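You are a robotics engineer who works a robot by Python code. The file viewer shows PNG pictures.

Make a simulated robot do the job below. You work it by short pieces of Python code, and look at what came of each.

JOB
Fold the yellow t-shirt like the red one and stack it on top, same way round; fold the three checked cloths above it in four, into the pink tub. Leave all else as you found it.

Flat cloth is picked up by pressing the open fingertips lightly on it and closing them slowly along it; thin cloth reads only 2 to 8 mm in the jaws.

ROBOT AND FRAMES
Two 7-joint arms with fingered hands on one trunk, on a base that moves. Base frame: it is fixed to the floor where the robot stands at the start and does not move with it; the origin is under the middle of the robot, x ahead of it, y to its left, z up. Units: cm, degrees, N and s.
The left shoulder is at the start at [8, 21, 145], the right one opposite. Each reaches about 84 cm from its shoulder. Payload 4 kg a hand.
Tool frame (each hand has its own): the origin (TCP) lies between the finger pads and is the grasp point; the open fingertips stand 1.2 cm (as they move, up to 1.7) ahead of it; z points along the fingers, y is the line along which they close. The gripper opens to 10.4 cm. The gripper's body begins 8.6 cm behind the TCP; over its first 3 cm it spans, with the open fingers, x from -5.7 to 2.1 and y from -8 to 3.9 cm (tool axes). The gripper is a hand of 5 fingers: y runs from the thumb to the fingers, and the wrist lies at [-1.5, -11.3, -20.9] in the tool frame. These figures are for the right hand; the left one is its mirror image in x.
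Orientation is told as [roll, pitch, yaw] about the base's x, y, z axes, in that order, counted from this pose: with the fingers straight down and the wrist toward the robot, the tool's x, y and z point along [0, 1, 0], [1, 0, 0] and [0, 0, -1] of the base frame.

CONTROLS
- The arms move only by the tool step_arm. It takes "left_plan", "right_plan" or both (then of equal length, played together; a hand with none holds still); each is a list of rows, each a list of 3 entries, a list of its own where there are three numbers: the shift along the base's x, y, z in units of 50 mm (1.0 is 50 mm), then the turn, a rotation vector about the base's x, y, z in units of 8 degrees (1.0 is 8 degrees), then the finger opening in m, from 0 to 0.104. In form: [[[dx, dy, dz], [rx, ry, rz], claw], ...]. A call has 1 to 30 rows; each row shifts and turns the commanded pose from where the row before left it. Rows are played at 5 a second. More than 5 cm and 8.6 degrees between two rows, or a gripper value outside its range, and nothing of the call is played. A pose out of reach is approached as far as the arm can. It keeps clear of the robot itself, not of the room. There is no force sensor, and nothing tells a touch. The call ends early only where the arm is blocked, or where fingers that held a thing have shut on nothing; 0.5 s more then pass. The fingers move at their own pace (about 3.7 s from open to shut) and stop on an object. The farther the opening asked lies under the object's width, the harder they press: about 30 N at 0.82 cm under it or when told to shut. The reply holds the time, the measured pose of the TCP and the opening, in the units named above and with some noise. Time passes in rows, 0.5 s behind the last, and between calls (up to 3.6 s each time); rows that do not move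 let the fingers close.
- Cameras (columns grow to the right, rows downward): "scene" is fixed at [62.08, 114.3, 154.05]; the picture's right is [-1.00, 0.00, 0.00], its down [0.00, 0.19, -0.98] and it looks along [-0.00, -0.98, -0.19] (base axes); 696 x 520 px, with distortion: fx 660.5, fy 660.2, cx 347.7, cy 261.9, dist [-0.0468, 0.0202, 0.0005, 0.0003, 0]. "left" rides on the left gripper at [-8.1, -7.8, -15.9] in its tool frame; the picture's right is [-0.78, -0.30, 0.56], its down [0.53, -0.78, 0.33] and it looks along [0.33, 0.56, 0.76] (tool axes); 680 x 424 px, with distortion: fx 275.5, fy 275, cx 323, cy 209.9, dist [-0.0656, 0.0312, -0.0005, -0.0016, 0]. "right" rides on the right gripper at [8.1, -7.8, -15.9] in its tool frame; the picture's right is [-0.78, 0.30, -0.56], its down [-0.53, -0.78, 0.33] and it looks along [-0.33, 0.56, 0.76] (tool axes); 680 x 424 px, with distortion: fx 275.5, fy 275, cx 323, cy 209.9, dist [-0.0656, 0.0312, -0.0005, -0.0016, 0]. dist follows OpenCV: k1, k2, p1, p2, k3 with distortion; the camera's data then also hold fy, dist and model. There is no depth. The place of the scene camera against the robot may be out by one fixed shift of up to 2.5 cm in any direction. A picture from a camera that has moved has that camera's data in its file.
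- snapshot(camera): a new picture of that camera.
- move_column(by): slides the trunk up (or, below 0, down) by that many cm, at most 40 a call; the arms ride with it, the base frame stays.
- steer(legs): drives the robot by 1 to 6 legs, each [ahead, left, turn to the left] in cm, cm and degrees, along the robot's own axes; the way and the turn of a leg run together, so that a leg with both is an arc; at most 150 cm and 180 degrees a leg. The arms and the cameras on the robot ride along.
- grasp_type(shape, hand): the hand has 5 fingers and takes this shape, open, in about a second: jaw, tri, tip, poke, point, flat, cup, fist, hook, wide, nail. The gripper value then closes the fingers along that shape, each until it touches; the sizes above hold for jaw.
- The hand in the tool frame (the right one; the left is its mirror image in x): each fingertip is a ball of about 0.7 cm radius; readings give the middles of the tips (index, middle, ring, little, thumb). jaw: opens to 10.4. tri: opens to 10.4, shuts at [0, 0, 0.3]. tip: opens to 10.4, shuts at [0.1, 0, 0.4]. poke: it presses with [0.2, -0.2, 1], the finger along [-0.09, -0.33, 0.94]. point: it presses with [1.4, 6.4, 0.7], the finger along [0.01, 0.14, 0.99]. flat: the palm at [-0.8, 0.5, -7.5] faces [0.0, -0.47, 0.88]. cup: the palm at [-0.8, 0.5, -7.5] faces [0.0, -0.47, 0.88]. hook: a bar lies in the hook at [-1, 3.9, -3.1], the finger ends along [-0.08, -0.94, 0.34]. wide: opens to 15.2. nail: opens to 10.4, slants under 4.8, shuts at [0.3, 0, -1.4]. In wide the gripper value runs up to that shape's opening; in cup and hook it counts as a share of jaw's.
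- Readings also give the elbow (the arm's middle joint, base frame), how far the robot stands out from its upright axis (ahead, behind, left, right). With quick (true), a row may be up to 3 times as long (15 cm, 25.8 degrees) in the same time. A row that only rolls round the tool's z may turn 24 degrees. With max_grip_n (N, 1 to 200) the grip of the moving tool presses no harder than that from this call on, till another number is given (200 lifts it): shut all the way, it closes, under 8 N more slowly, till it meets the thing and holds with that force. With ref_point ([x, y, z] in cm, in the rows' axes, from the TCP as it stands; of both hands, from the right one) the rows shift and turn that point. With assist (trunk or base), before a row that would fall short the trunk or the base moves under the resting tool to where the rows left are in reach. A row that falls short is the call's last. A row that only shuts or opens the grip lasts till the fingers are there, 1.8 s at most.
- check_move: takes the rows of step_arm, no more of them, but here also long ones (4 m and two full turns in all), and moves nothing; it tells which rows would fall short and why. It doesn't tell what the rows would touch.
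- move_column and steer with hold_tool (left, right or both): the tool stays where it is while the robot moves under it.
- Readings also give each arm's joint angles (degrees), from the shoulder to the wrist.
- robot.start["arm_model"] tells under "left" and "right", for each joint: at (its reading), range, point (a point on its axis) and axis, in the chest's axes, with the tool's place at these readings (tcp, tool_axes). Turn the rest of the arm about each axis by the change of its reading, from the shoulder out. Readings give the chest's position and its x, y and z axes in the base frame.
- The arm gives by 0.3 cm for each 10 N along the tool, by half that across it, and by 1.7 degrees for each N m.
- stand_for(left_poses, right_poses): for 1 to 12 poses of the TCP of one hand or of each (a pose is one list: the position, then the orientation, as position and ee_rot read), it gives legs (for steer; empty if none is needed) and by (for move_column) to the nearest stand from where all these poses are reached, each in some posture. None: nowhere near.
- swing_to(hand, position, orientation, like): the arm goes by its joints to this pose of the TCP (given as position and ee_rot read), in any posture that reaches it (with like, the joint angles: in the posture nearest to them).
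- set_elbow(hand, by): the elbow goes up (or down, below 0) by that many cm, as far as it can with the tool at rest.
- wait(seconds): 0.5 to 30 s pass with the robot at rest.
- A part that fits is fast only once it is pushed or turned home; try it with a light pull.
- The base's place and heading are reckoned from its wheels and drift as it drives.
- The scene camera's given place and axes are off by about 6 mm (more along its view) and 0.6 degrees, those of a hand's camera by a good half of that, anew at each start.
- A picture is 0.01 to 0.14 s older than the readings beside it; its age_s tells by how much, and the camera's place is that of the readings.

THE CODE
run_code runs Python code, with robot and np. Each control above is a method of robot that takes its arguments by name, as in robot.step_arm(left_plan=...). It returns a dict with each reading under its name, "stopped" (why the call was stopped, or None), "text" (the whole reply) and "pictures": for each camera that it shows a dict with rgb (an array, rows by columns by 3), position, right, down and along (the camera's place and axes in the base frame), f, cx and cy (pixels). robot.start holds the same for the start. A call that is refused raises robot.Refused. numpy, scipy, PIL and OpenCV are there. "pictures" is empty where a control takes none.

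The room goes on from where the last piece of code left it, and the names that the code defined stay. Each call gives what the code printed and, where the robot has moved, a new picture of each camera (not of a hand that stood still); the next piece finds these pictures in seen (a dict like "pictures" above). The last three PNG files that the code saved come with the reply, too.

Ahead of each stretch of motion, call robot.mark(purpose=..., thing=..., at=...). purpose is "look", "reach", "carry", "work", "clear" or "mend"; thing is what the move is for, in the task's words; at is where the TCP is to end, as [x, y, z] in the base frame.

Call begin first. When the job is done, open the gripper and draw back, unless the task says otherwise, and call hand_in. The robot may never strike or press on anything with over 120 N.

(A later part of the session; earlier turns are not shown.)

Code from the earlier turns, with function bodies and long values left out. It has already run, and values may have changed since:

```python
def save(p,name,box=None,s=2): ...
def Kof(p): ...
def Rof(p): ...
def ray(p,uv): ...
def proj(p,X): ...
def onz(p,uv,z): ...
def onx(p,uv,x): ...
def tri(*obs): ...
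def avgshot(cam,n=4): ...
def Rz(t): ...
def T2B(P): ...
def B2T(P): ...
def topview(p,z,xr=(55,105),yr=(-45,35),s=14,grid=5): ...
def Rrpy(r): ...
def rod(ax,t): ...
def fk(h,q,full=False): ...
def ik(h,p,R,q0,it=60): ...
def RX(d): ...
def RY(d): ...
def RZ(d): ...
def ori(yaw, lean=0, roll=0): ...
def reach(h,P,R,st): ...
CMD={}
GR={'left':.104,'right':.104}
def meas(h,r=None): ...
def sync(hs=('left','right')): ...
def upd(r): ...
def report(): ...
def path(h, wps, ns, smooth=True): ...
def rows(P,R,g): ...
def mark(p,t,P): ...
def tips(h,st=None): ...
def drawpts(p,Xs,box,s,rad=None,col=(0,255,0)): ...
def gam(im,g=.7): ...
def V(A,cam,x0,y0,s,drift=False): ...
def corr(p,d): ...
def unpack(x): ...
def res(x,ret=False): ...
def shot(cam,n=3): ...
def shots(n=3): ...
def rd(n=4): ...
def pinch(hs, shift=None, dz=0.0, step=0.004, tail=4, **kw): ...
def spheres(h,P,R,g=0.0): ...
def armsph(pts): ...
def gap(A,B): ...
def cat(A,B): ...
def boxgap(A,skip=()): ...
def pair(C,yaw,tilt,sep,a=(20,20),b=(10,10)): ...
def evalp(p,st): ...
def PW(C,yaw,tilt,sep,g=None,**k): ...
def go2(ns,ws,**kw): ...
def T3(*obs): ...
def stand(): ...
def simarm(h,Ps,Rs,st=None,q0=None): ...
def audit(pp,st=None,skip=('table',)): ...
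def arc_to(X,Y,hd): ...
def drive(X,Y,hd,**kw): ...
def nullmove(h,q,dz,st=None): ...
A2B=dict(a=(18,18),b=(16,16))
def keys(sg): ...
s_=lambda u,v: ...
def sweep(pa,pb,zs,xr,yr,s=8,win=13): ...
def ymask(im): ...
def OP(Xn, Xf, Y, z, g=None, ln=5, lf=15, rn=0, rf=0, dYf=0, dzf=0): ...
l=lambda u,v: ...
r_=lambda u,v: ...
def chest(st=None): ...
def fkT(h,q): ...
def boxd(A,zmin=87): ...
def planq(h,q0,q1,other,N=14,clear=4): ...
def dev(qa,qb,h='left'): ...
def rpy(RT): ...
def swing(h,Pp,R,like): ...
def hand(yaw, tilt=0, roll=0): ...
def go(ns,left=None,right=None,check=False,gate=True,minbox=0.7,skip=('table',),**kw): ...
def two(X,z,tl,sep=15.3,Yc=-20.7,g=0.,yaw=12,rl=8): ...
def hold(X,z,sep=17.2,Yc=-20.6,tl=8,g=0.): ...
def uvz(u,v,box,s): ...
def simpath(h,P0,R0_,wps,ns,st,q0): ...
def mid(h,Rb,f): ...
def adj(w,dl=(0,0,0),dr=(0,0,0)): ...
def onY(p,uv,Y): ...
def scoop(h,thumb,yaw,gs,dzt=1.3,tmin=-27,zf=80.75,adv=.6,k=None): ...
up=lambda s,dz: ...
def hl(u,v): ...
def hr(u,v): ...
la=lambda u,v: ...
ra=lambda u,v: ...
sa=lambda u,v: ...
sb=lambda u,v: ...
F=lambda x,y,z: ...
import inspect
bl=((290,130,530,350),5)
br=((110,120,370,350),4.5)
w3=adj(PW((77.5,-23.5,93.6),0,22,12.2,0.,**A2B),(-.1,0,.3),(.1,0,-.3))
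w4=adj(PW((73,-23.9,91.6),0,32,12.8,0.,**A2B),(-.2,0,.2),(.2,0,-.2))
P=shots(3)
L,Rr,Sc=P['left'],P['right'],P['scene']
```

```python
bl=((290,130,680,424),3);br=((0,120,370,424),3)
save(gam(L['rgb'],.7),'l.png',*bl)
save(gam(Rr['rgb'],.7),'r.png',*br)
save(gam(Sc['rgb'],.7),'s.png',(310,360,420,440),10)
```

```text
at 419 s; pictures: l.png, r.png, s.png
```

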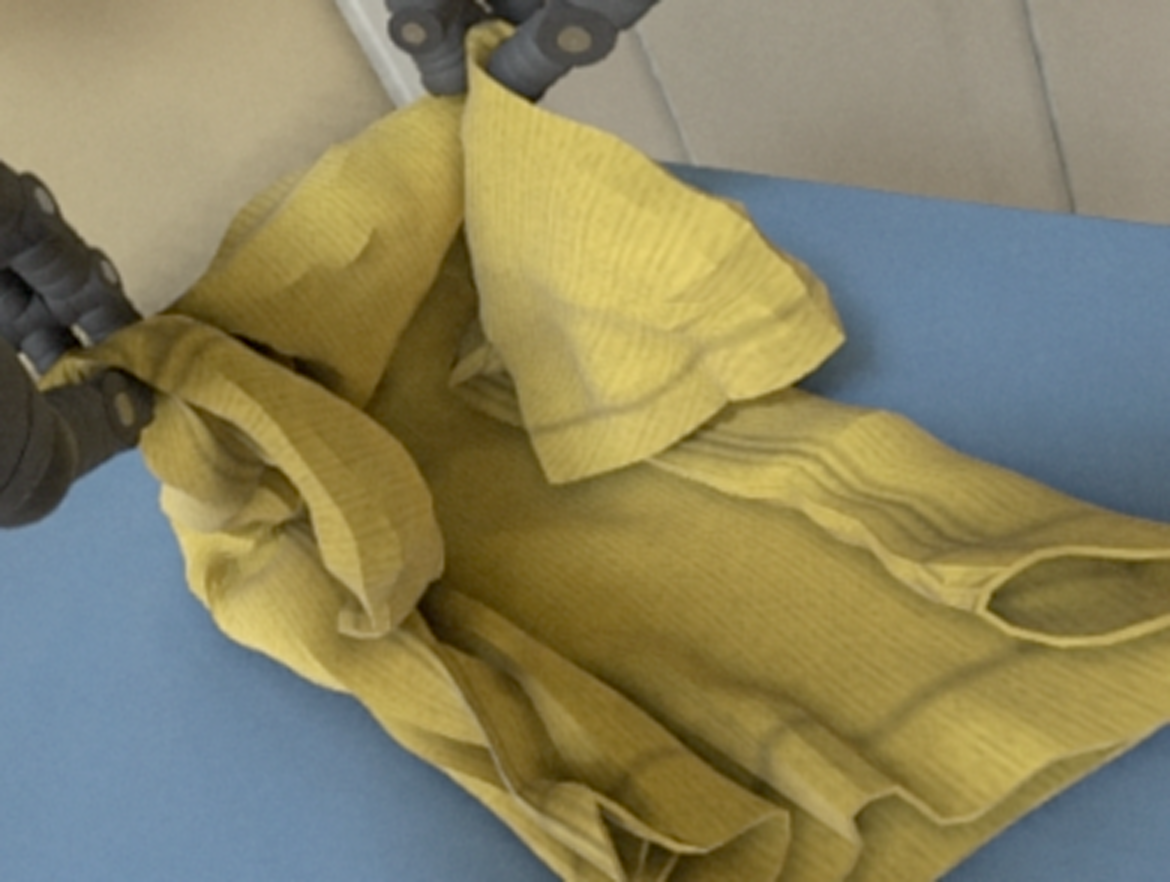

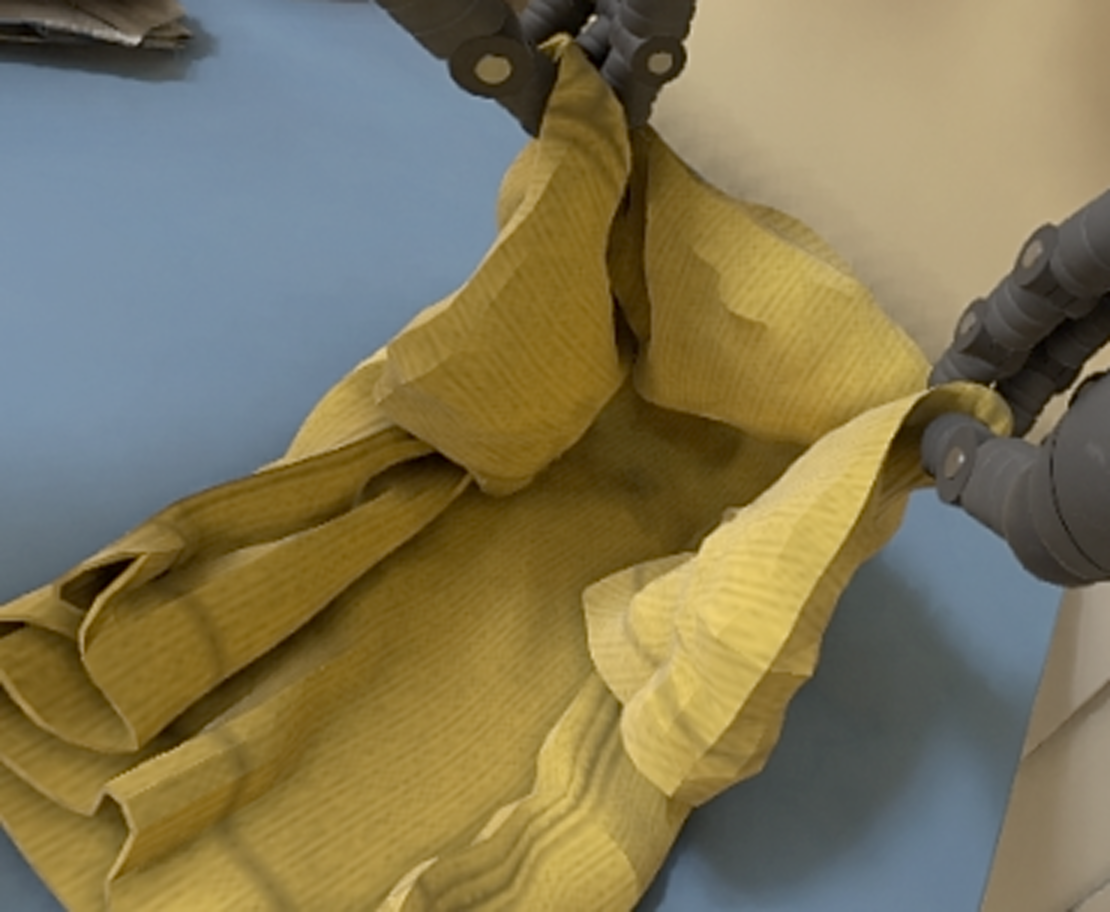

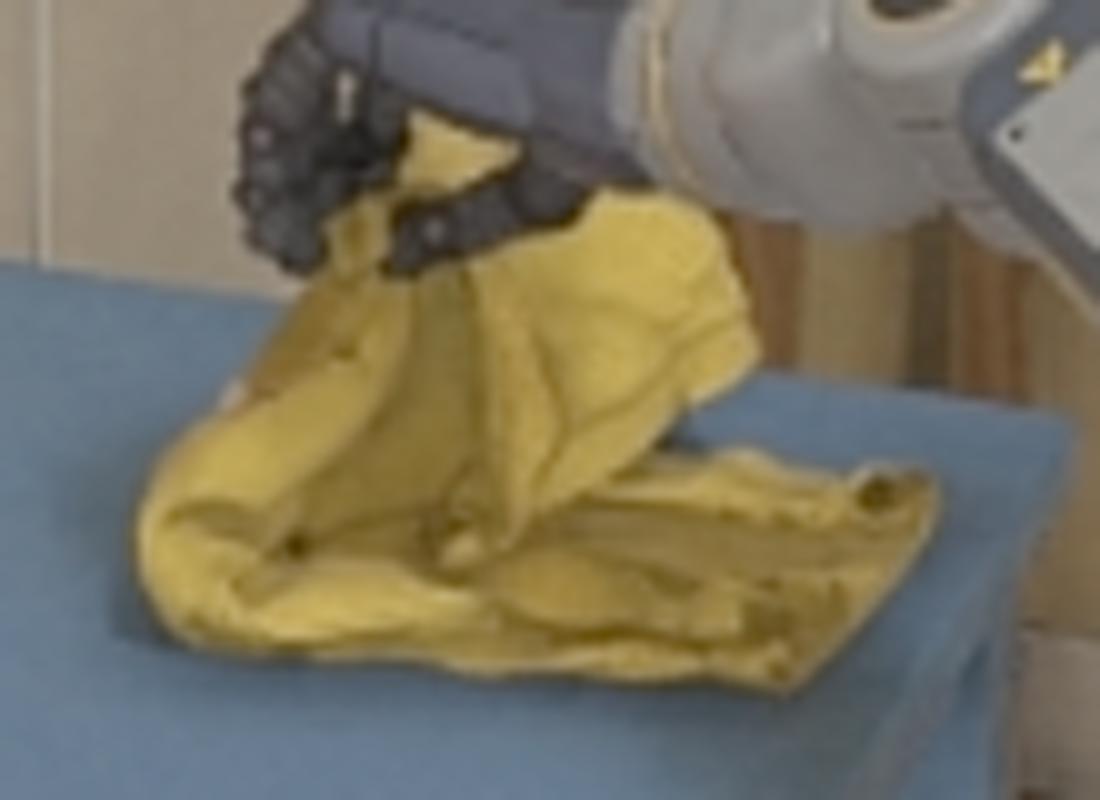

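```python
bs=((310,360,420,440),10)
for n,a,b in [('R sleeve low',(552,483),(585,595)),('R sleeve tip',(845,340),(668,795)),('R sleeve mid',(728,402),(622,708)),('L sleeve',(385,630),(380,402)),('L sleeve b',(440,572),(490,492)),('hem ridge',(893,790),(118,795)),('hem flap',(786,812),(135,748)),('pleat',(367,408),(637,390))]:
    print(n,T3((L,uvz(*a,*bl)),(Rr,uvz(*b,*br))))
print(T3((L,uvz(845,340,*bl)),(Sc,uvz(760,355,*bs))))
tv=[topview(p,80.6,(58,88),(-38,-10),22,2) for p in (L,Rr)]
save(gam(np.hstack(tv),.8),'tv.png',None,1)
```

```text
R sleeve low (array([ 71.8, -25.3,  80.7]), [0.11, 0.11])
R sleeve tip (array([ 66.6, -30.3,  84.4]), [0.03, 0.03])
R sleeve mid (array([ 68.1, -28.3,  83.4]), [0.06, 0.06])
L sleeve (array([ 69.4, -18.9,  83.6]), [0.02, 0.02])
L sleeve b (array([ 72. , -21.3,  80.8]), [0.05, 0.05])
hem ridge (array([ 62.1, -23.4,  82.6]), [0.02, 0.02])
hem flap (array([ 63.2, -22.3,  81.1]), [0.07, 0.07])
pleat (array([ 74. , -22.7,  85.2]), [0.01, 0.01])
(array([ 67.2, -30.7,  84. ]), [0.26, 0.26])
at 419 s; pictures: tv.png
```

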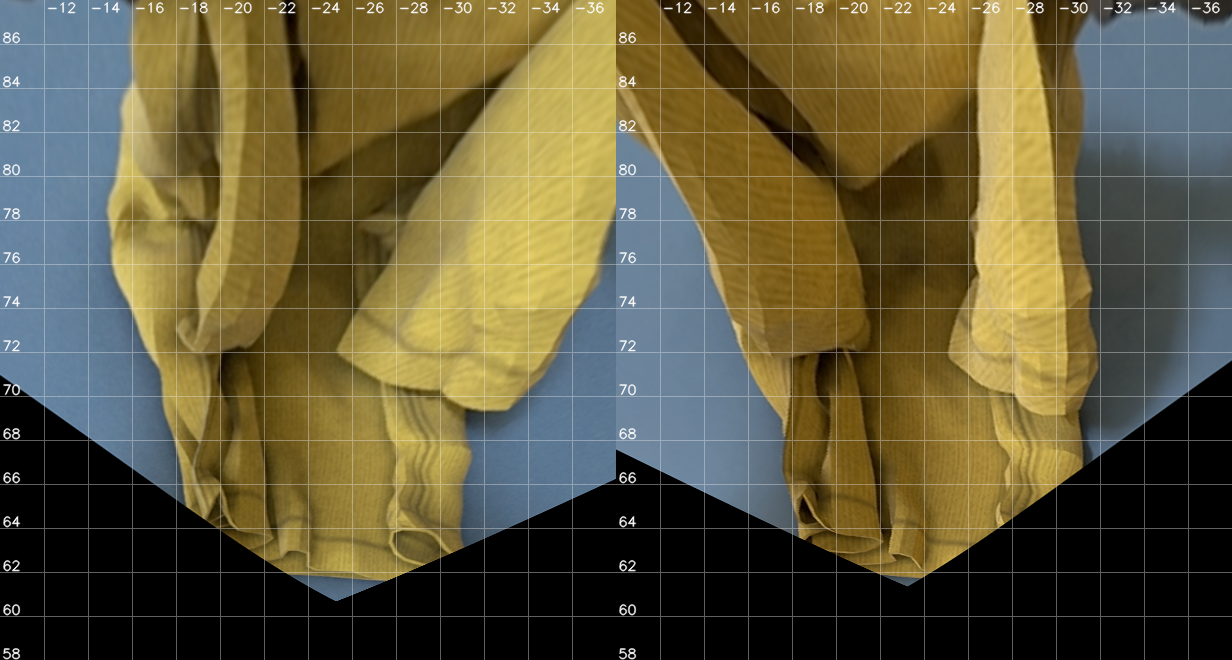

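```python
K=dict(a=(16,14),b=(19,24))
w5=adj(PW((72.6,-23.3,91.3),0,33,10.2,0.,**K),(-.2,0,.2),(.2,0,-.2))
w6=adj(PW((71.6,-23.4,88.2),0,33,10.2,0.,**K),(-.2,0,.2),(.2,0,-.2))
pp={h:path(h,[w[h] for w in [w5,w6]],[3,4]) for h in ('left','right')}
S=audit(pp)
go2([3,4],[w5,w6])
P=shots(3);L,Rr,Sc=P['left'],P['right'],P['scene']
save(gam(L['rgb'],.7),'l.png',*bl)
save(gam(Rr['rgb'],.7),'r.png',*br)
save(gam(Sc['rgb'],.7),'s.png',*bs)
```

```text
left ik err 0.00 margin 18 box (np.float64(19.9), 'green') arm-table (np.float64(16.7), 'table') q [  78.   34. -129.  107.  -41.  -30.   79.]
right ik err 0.00 margin 7 box (np.float64(20.1), 'green') arm-table (np.float64(15.9), 'table') q [ 100.   31. -132.  105.  -12.  -10.   47.]
arms gap 5.7
t 420.6 stopped None base [ 25.4 -21. ] -0.2 chest z 123.15
left [ 71.4  -18.38  88.34] err [ 0.   -0.08 -0.06] [0.1 0.3 0.2] w 0.44 elbow [33. 16. 97.] q [  84.   29. -130.  107.  -36.  -26.   68.]
right [ 71.77 -28.52  88.09] err [-0.03 -0.02  0.09] [-0.  -0.1  0.1] w 0.6 elbow [ 28. -57.  98.] q [ 104.   29. -133.  106.    7.  -10.   26.]
at 421 s; pictures: scene, right, left, l.png, r.png, s.png
```

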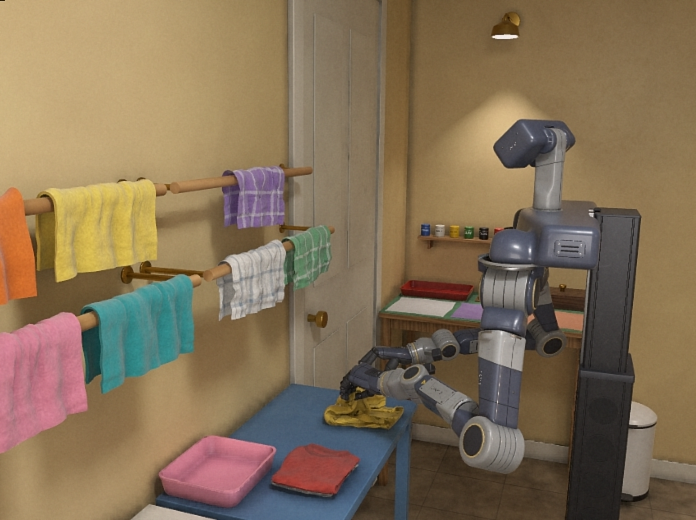

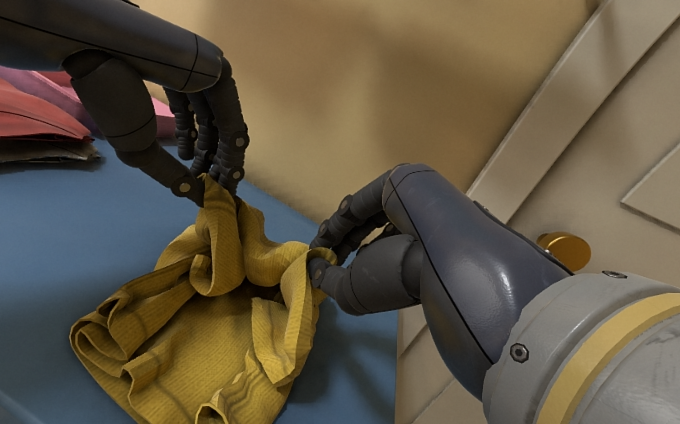

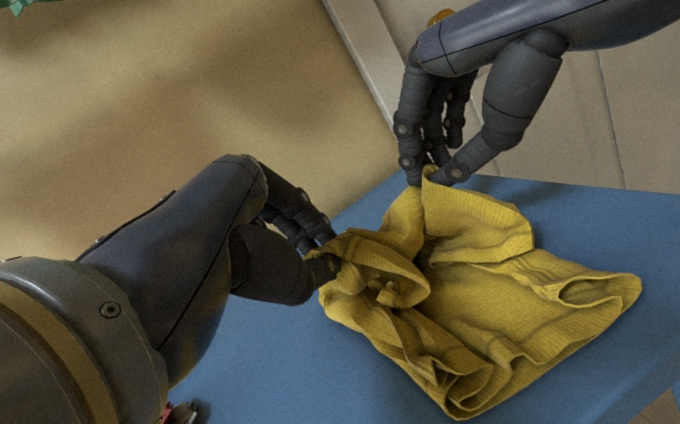

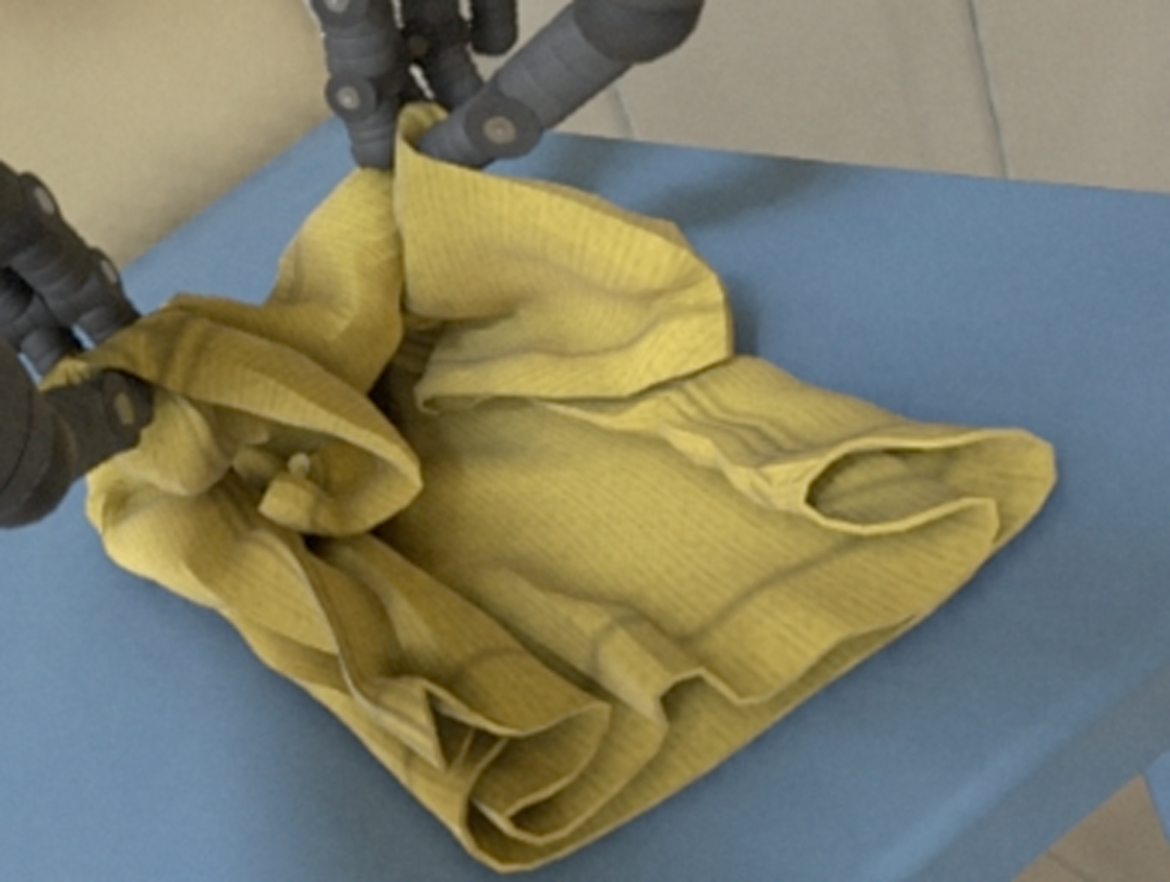

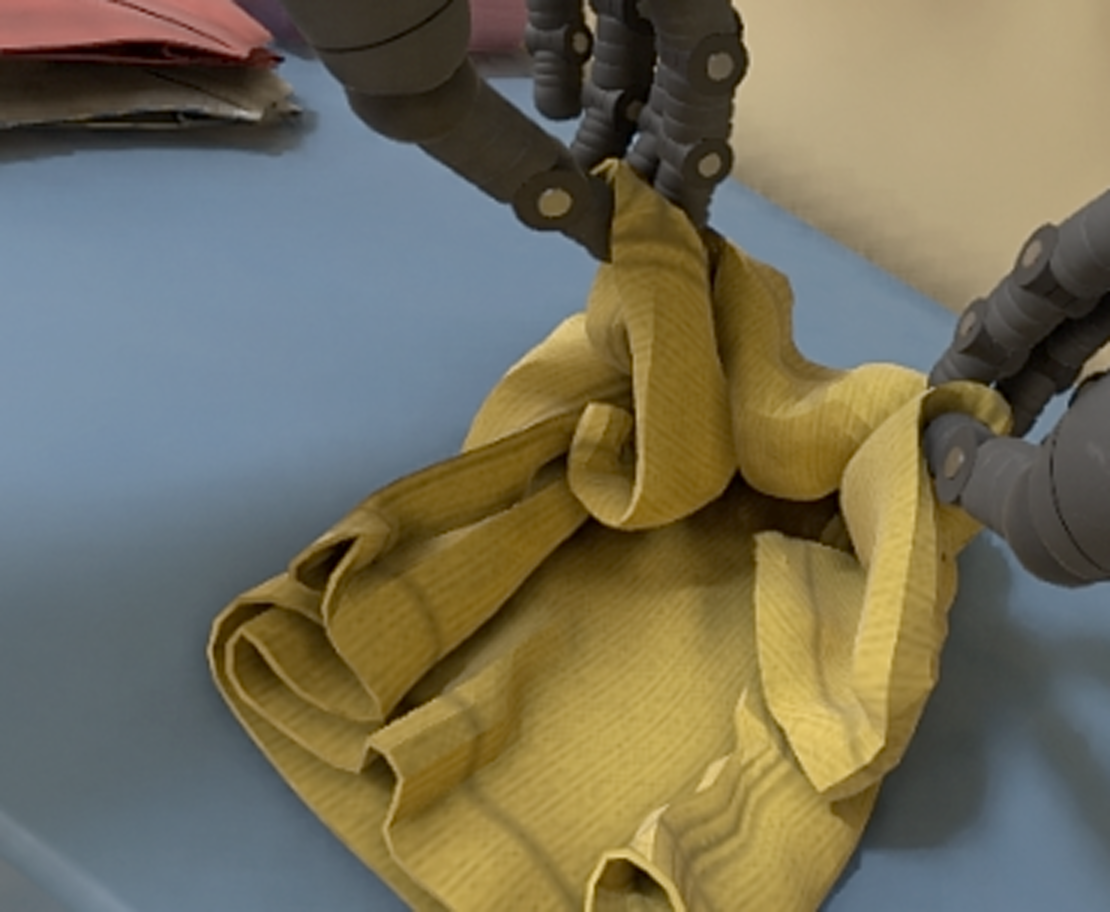

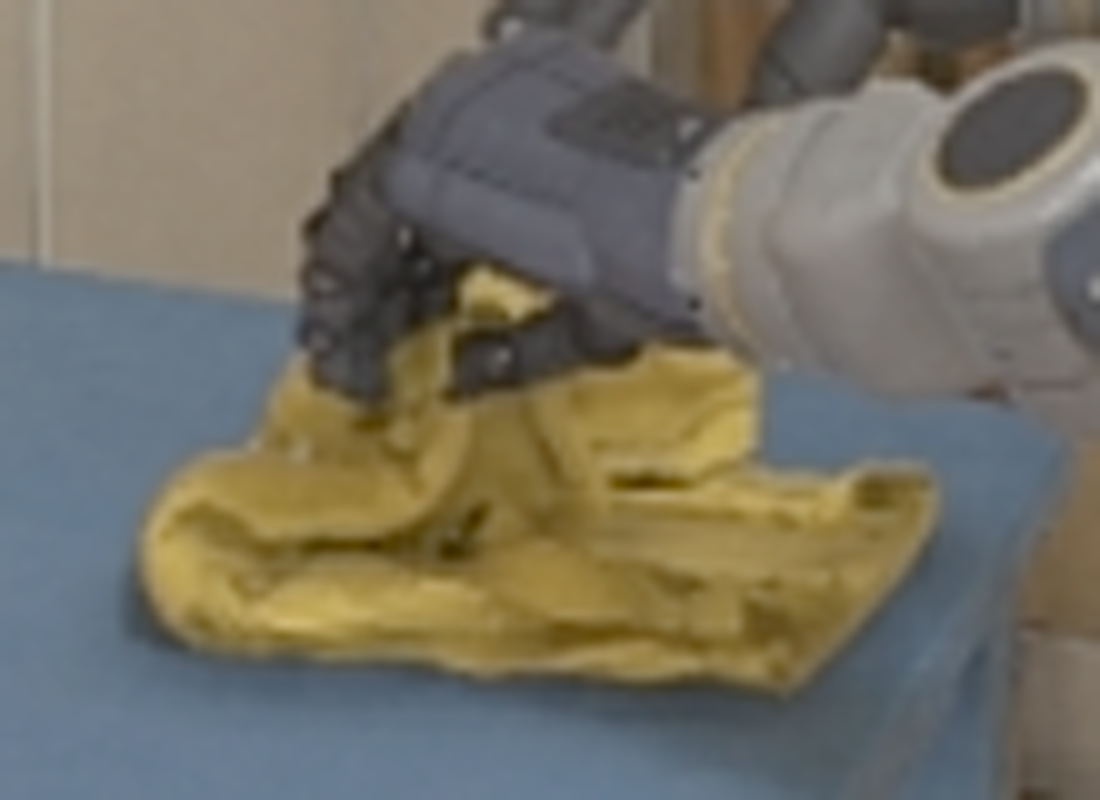

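```python
w7=adj(PW((69.3,-24.3,88.0),0,30,12.6,0.,**A2B),(-.2,0,.2),(.2,0,-.2))
w8=adj(PW((66.4,-24.5,87.2),0,24,13.2,0.,**A2B),(-.2,0,.1),(.2,0,-.1))
pp={h:path(h,[w[h] for w in [w7,w8]],[4,4]) for h in ('left','right')}
S=audit(pp)
go2([4,4],[w7,w8])
P=shots(3);L,Rr,Sc=P['left'],P['right'],P['scene']
save(gam(L['rgb'],.7),'l.png',*bl)
save(gam(Rr['rgb'],.7),'r.png',*br)
save(gam(Sc['rgb'],.7),'s.png',*bs)
```

```text
left ik err 0.00 margin 12 box (np.float64(22.8), 'tub') arm-table (np.float64(16.6), 'table') q [  70.   44. -135.  115.  -32.  -45.   83.]
right ik err 0.00 margin 3 box (np.float64(23.9), 'wall') arm-table (np.float64(15.8), 'table') q [  91.   48. -138.  116.  -26.  -27.   72.]
arms gap 6.1
t 422.9 stopped None base [ 25.4 -21. ] -0.2 chest z 123.06
left [ 66.26 -17.94  87.24] err [ 0.06 -0.04 -0.06] [-0.1 -0.1  0.1] w 0.44 elbow [34. 18. 99.] q [  84.   35. -137.  115.  -28.  -38.   66.]
right [ 66.64 -31.08  87.13] err [0.04 0.02 0.03] [ 0.1 -0.1  0.3] w 0.6 elbow [ 27. -62. 101.] q [ 103.   40. -138.  116.   -7.  -23.   44.]
at 423 s; pictures: scene, right, left, l.png, r.png, s.png
```

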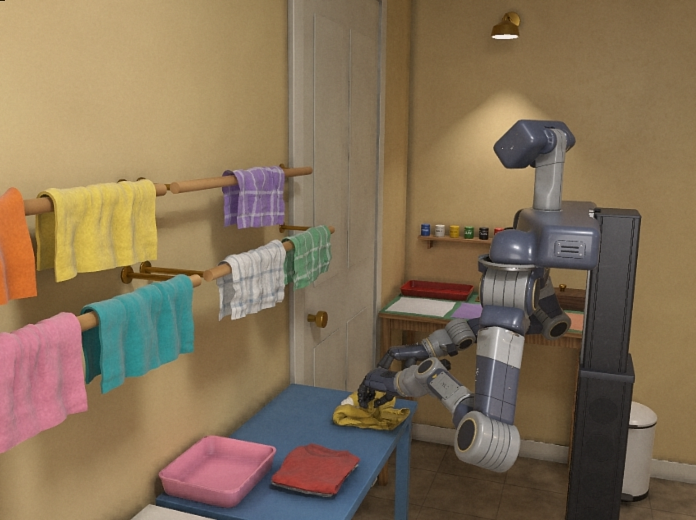

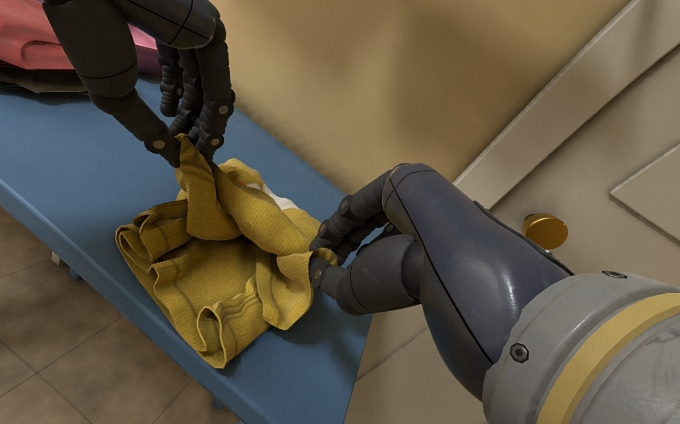

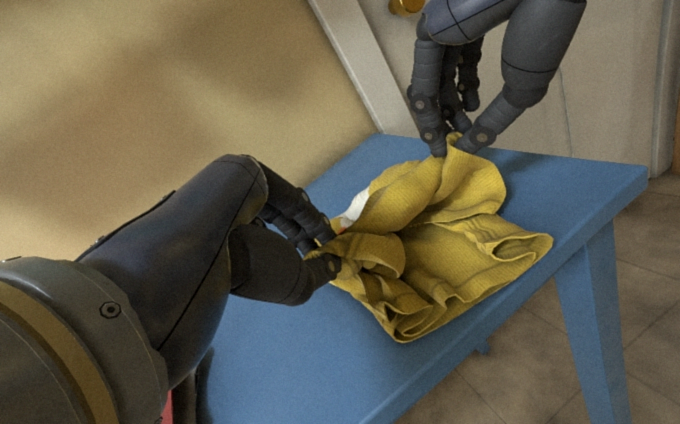

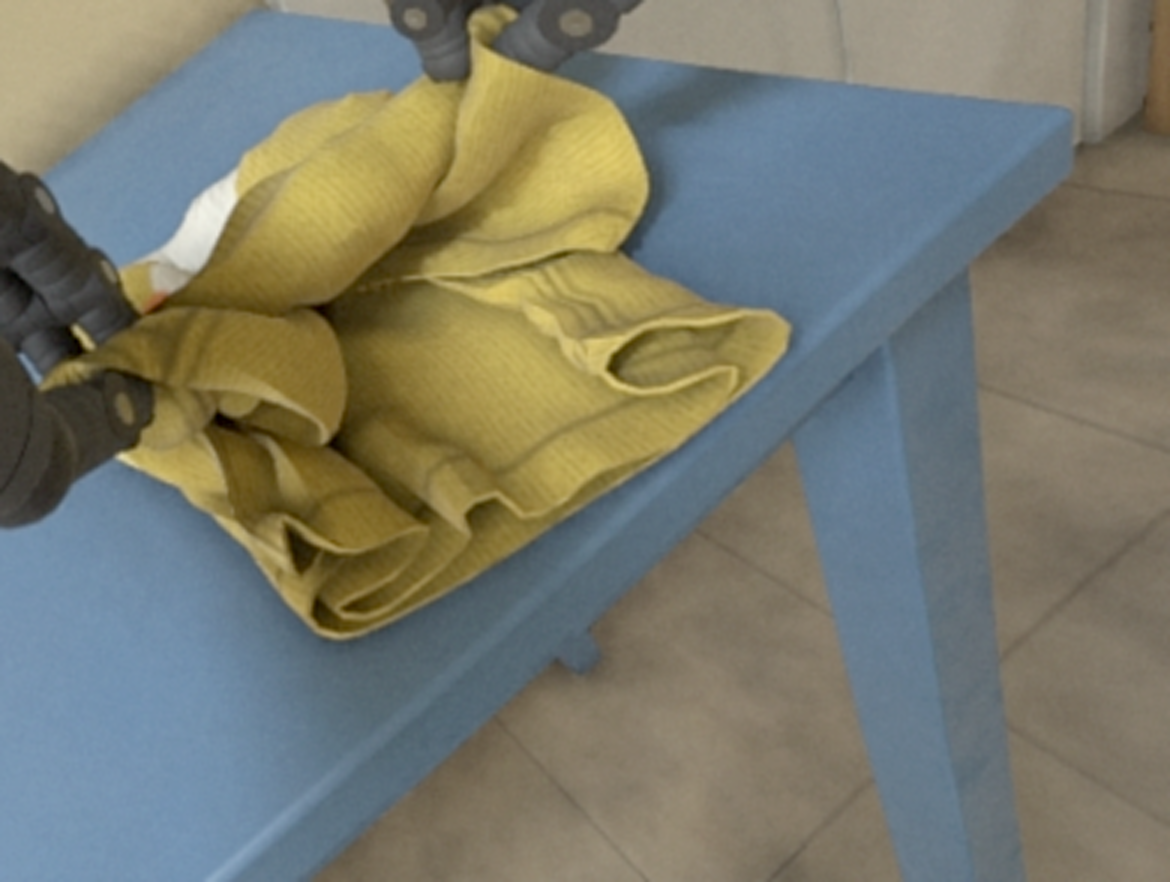

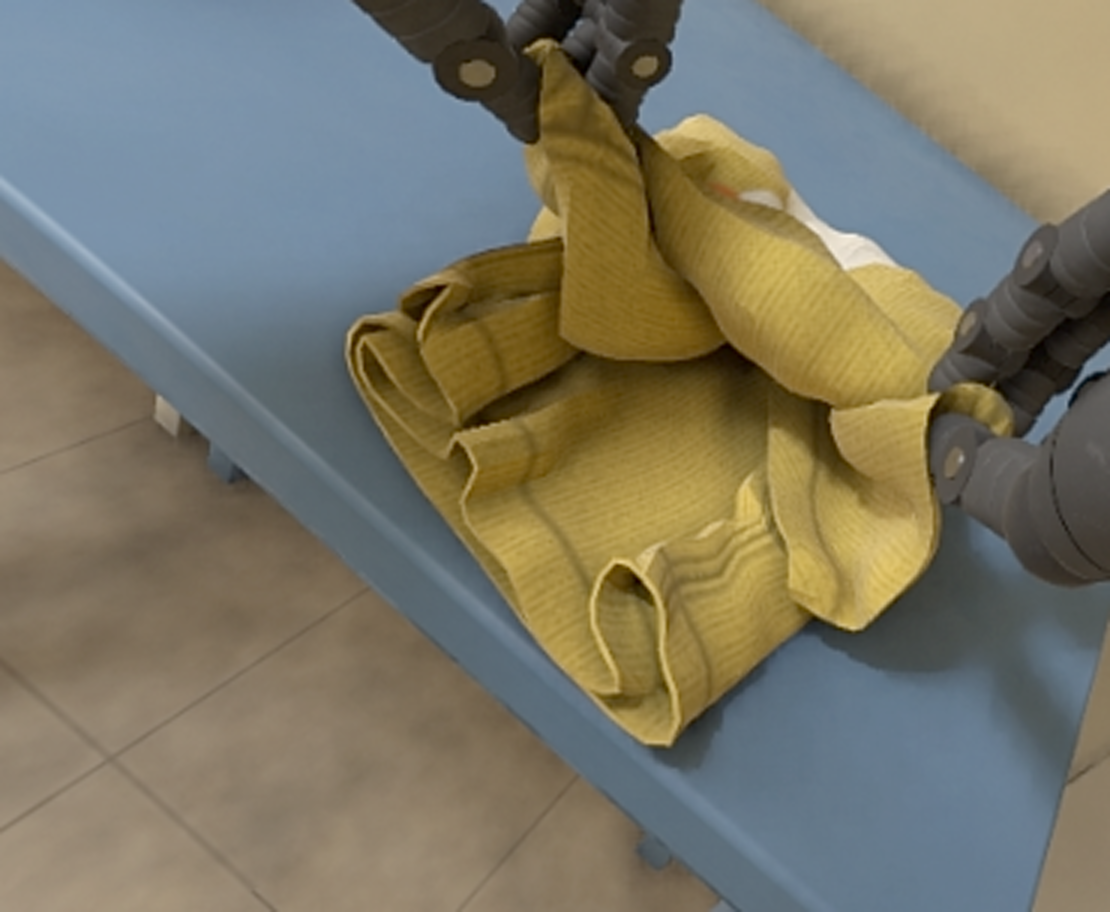

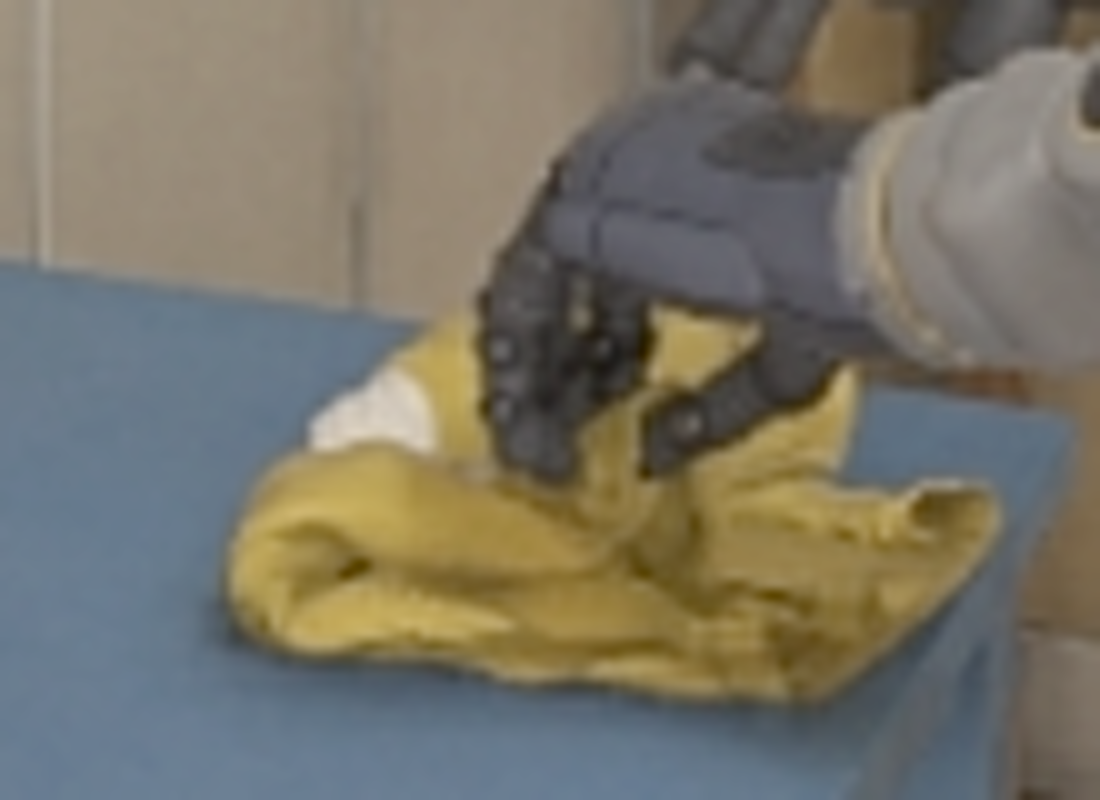

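```python
bl=((300,130,570,360),4.4);br=((100,130,350,380),4.2)
save(gam(L['rgb'],.7),'l.png',*bl)
save(gam(Rr['rgb'],.7),'r.png',*br)
tv=[topview(p,80.6,(56,86),(-38,-10),22,2) for p in (L,Rr)]
save(gam(np.hstack(tv),.8),'tv.png',None,1)
```

```text
at 423 s; pictures: l.png, r.png, tv.png
```

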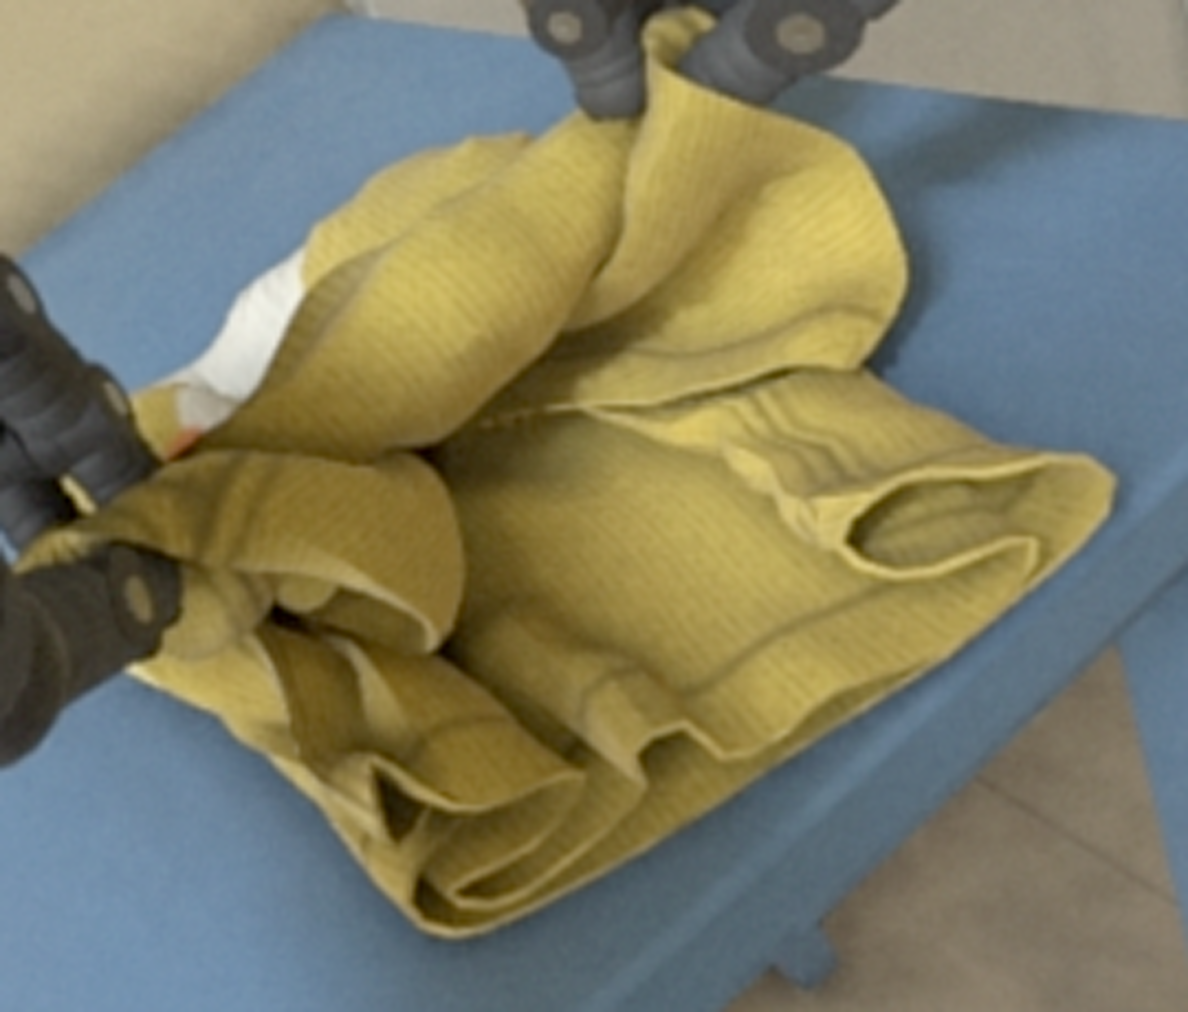

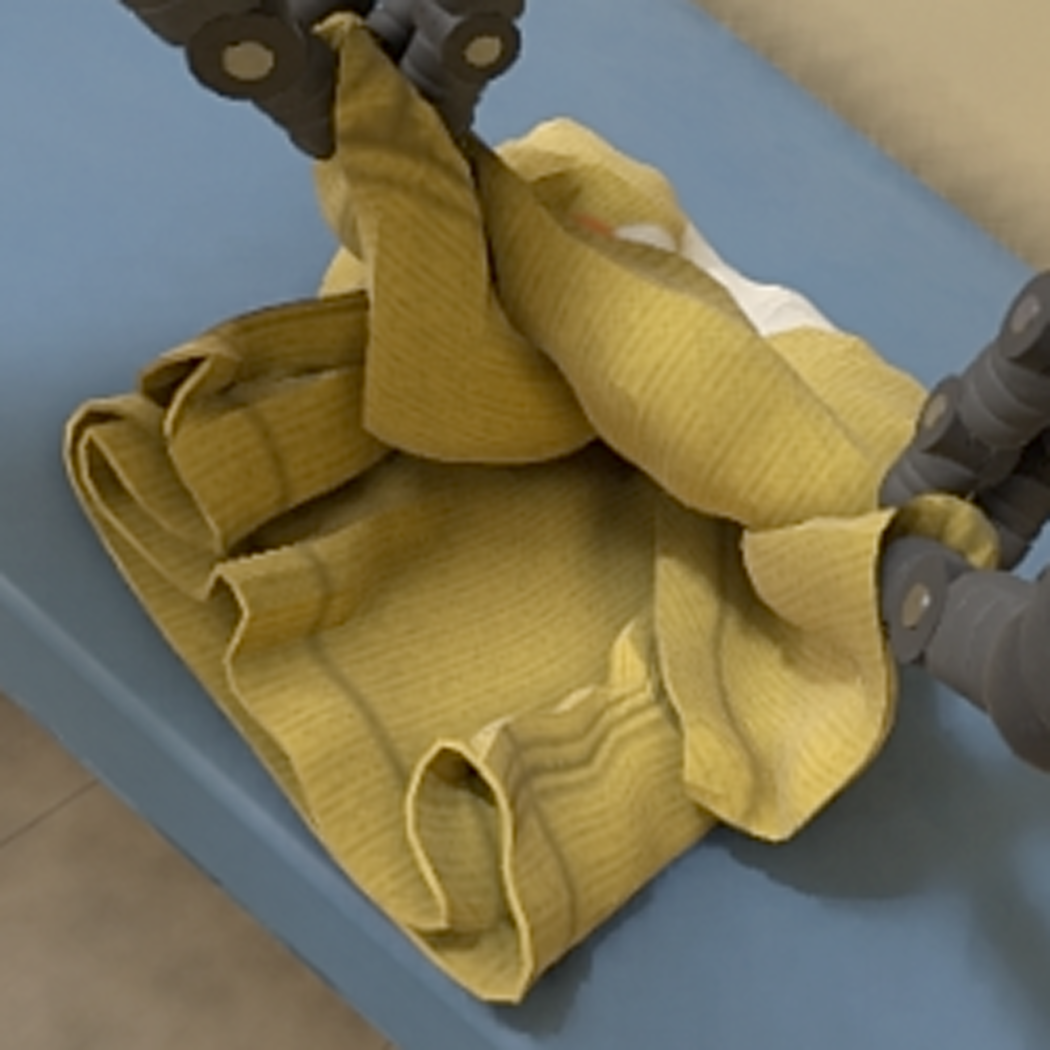

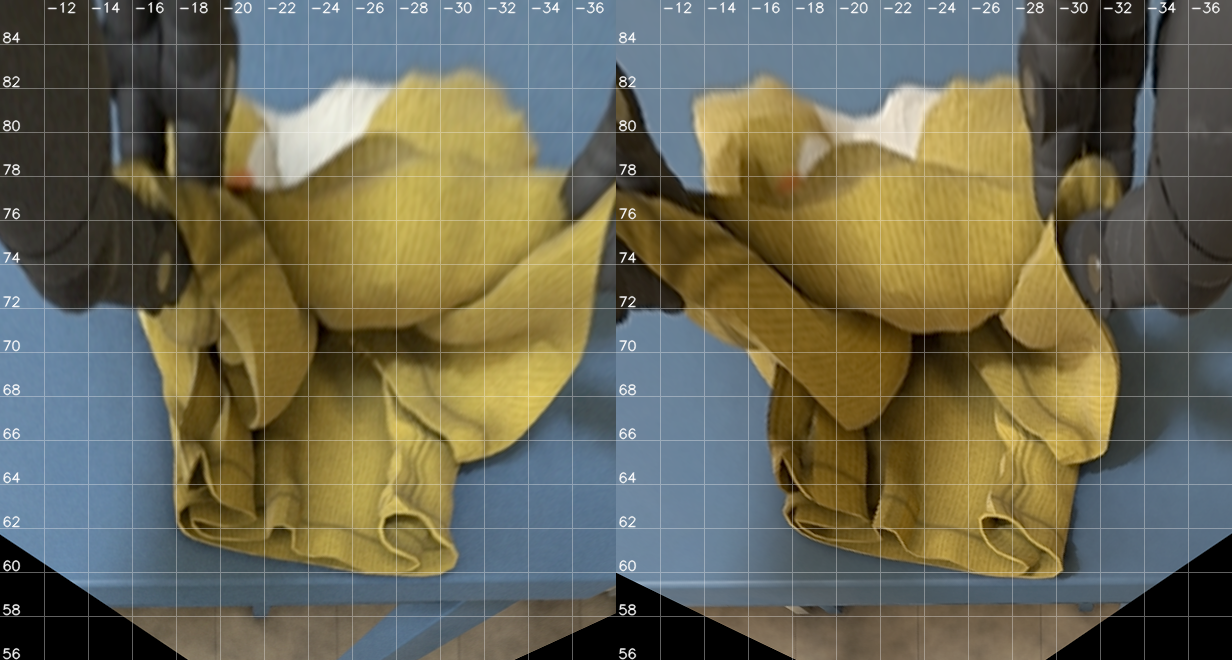

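```python
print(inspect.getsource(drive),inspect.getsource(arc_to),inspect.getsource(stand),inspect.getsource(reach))
for st in [(25.4,-21,0,123),(21,-23,0,123),(18,-23,0,123),(15,-23,0,123)]:
    print(st)
    for C,tl,sep,k in [((66.5,-21.8,87),26,7.5,dict(a=(20,18),b=(20,24))),((61.5,-24.5,85),24,13,A2B),((60.5,-24.5,81),30,10,A2B),((63,-24.5,81.3),6,10,A2B),((66,-24.5,102),30,10,A2B)]:
        try: print(evalp(pair(C,0,tl,sep,**k),st))
        except Exception as e: print(e)
```

```text
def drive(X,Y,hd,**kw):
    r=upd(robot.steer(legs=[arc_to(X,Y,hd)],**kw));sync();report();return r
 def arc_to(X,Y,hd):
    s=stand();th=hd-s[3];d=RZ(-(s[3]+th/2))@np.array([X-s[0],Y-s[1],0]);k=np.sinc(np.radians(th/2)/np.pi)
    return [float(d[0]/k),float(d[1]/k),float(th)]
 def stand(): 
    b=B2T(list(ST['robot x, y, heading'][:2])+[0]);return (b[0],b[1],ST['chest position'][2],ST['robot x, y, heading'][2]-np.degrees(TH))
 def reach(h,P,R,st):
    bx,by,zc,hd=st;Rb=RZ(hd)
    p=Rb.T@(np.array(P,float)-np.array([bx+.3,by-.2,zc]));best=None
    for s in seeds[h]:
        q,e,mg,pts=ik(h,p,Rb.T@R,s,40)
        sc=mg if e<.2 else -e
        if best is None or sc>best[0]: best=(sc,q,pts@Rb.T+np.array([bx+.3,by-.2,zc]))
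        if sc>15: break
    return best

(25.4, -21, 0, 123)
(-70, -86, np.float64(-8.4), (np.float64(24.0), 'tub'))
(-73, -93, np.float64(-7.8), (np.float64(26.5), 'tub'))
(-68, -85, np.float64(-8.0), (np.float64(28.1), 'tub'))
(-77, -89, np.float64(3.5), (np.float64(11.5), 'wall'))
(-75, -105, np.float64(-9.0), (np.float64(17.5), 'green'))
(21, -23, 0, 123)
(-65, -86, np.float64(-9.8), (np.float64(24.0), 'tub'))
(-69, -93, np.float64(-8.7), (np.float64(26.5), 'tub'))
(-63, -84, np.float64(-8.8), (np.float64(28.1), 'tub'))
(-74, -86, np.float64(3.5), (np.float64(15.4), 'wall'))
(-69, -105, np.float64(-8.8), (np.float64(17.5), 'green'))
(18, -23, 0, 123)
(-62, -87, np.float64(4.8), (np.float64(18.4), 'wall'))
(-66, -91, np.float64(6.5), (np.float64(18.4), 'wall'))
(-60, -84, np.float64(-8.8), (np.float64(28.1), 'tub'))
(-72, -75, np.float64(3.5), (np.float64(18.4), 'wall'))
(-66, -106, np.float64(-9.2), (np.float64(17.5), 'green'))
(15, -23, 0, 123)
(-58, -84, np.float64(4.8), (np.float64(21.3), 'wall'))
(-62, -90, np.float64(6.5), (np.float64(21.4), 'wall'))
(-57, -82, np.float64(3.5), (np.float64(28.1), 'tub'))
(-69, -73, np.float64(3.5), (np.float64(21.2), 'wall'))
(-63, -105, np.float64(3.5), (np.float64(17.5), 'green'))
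at 423 s; pictures: none, as the robot has not moved
```

```python
for st in [(25.4,-21,123,0),(21,-23,123,0),(18,-23,123,0),(15,-23,123,0)]:
    print(st)
    for C,tl,sep,k in [((66.5,-21.8,87),26,7.5,dict(a=(20,18),b=(20,24))),((61.5,-24.5,85),24,13,A2B),((60.5,-24.5,81),30,10,A2B),((63,-24.5,81.3),6,10,A2B),((66,-24.5,102),30,10,A2B)]:
        try: print(evalp(pair(C,0,tl,sep,**k),st))
        except Exception as e: print(e)
```

```text
(25.4, -21, 123, 0)
(34, 35, np.float64(4.8), (np.float64(24.0), 'tub'))
(31, 29, np.float64(6.5), (np.float64(26.5), 'tub'))
(32, 28, np.float64(3.5), (np.float64(28.1), 'tub'))
(17, 34, np.float64(3.5), (np.float64(25.1), 'tub'))
(13, 9, np.float64(3.5), (np.float64(17.5), 'green'))
(21, -23, 123, 0)
(20, 21, np.float64(4.8), (np.float64(24.0), 'tub'))
(34, 34, np.float64(6.5), (np.float64(26.5), 'tub'))
(40, 38, np.float64(3.5), (np.float64(28.1), 'tub'))
(27, 24, np.float64(3.5), (np.float64(25.1), 'tub'))
(18, 17, np.float64(3.5), (np.float64(17.5), 'green'))
(18, -23, 123, 0)
(29, 31, np.float64(4.8), (np.float64(24.0), 'tub'))
(15, 37, np.float64(6.5), (np.float64(26.5), 'tub'))
(45, 44, np.float64(3.5), (np.float64(28.1), 'tub'))
(36, 33, np.float64(3.5), (np.float64(25.1), 'tub'))
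(23, 22, np.float64(3.5), (np.float64(17.5), 'green'))
(15, -23, 123, 0)
(37, 40, np.float64(4.8), (np.float64(24.0), 'tub'))
(23, 22, np.float64(6.5), (np.float64(26.5), 'tub'))
(50, 49, np.float64(3.5), (np.float64(28.1), 'tub'))
(46, 42, np.float64(3.5), (np.float64(25.1), 'tub'))
(29, 28, np.float64(3.5), (np.float64(17.5), 'green'))
at 423 s; pictures: none, as the robot has not moved
```

```python
mark('work','yellow t-shirt: fold in half',(62.5,-24.5,84))
keep={h:(CMD[h][0].copy(),CMD[h][1].copy()) for h in CMD}
drive(16.5,-23,0,hold_tool='both')
print({h:(meas(h)[0]-keep[h][0]).round(2) for h in keep},GR)
Kr=pair((0,0,0),0,28,10,a=(18,8),b=(16,26))
wa={'left':((66.3,-17.6,87.0),Kr['left'][1],0.),'right':((67.6,-27.5,88.6),mid('right',Kr['right'][1],.6),0.)}
wb={'left':((66.3,-17.4,86.6),Kr['left'][1],0.),'right':((67.8,-24.8,86.8),Kr['right'][1],0.)}
pp={h:path(h,[w[h] for w in [wa,wb]],[4,4]) for h in ('left','right')}
S=audit(pp)
```

```text
t 425.5 stopped None base [ 16.2 -22.8] 0.1 chest z 123.06
left [ 66.34 -17.86  87.19] err [0. 0. 0.] [0. 0. 0.] w 0.44 elbow [ 31.  16. 100.] q [  65.   39. -112.  103.  -10.  -32.   58.]
right [ 66.73 -31.08  87.09] err [0. 0. 0.] [0. 0. 0.] w 0.6 elbow [ 27. -62.  99.] q [  74.   36. -111.  103.    4.  -27.   40.]
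{'left': array([ 0.14,  0.04, -0.11]), 'right': array([ 0.13,  0.02, -0.01])} {'left': np.float64(0.0), 'right': np.float64(0.0)}
left ik err 0.00 margin 32 box (np.float64(23.9), 'tub') arm-table (np.float64(19.3), 'table') q [  71.   34. -115.  101.  -17.  -26.   57.]
right ik err 0.00 margin 33 box (np.float64(25.3), 'green') arm-table (np.float64(17.4), 'table') q [  72.   19. -106.   96.   -4.  -21.   44.]
arms gap 2.8
at 426 s; pictures: scene
```

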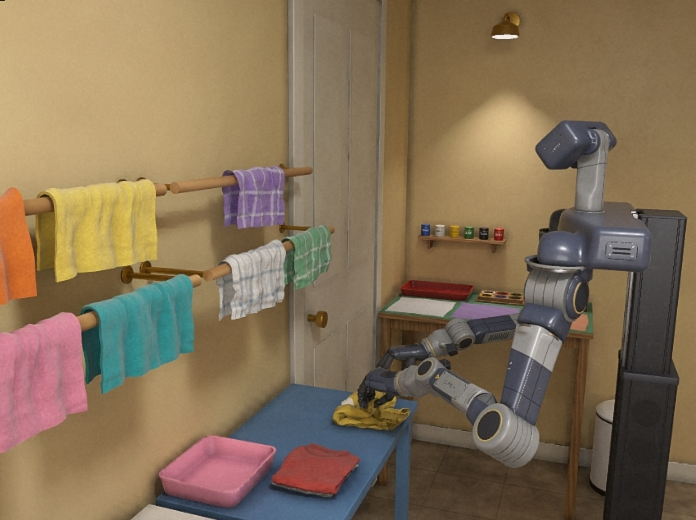

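```python
go2([4,4],[wa,wb])
def look3(bl_=None,br_=None,bs_=None,g=.7):
    global P,L,Rr,Sc,bl,br,bs
    bl=bl_ or bl;br=br_ or br;bs=bs_ or bs
    P=shots(3);L,Rr,Sc=P['left'],P['right'],P['scene']
    save(gam(L['rgb'],g),'l.png',*bl);save(gam(Rr['rgb'],g),'r.png',*br);save(gam(Sc['rgb'],g),'s.png',*bs)
look3()
```

```text
t 433.6 stopped None base [ 16.2 -22.8] 0.1 chest z 123.06
left [ 66.22 -17.4   86.67] err [-0.08 -0.    0.07] [-0.3 -0.1  0.2] w 0.44 elbow [28. 16. 99.] q [  72.   34. -116.  102.  -18.  -26.   58.]
right [ 67.72 -24.74  86.85] err [-0.08  0.06  0.05] [ 0.2 -0.1 -0.1] w 0.6 elbow [ 25. -54.  95.] q [  74.   19. -108.   96.   -4.  -21.   43.]
at 434 s; pictures: scene, right, left, l.png, r.png, s.png
```

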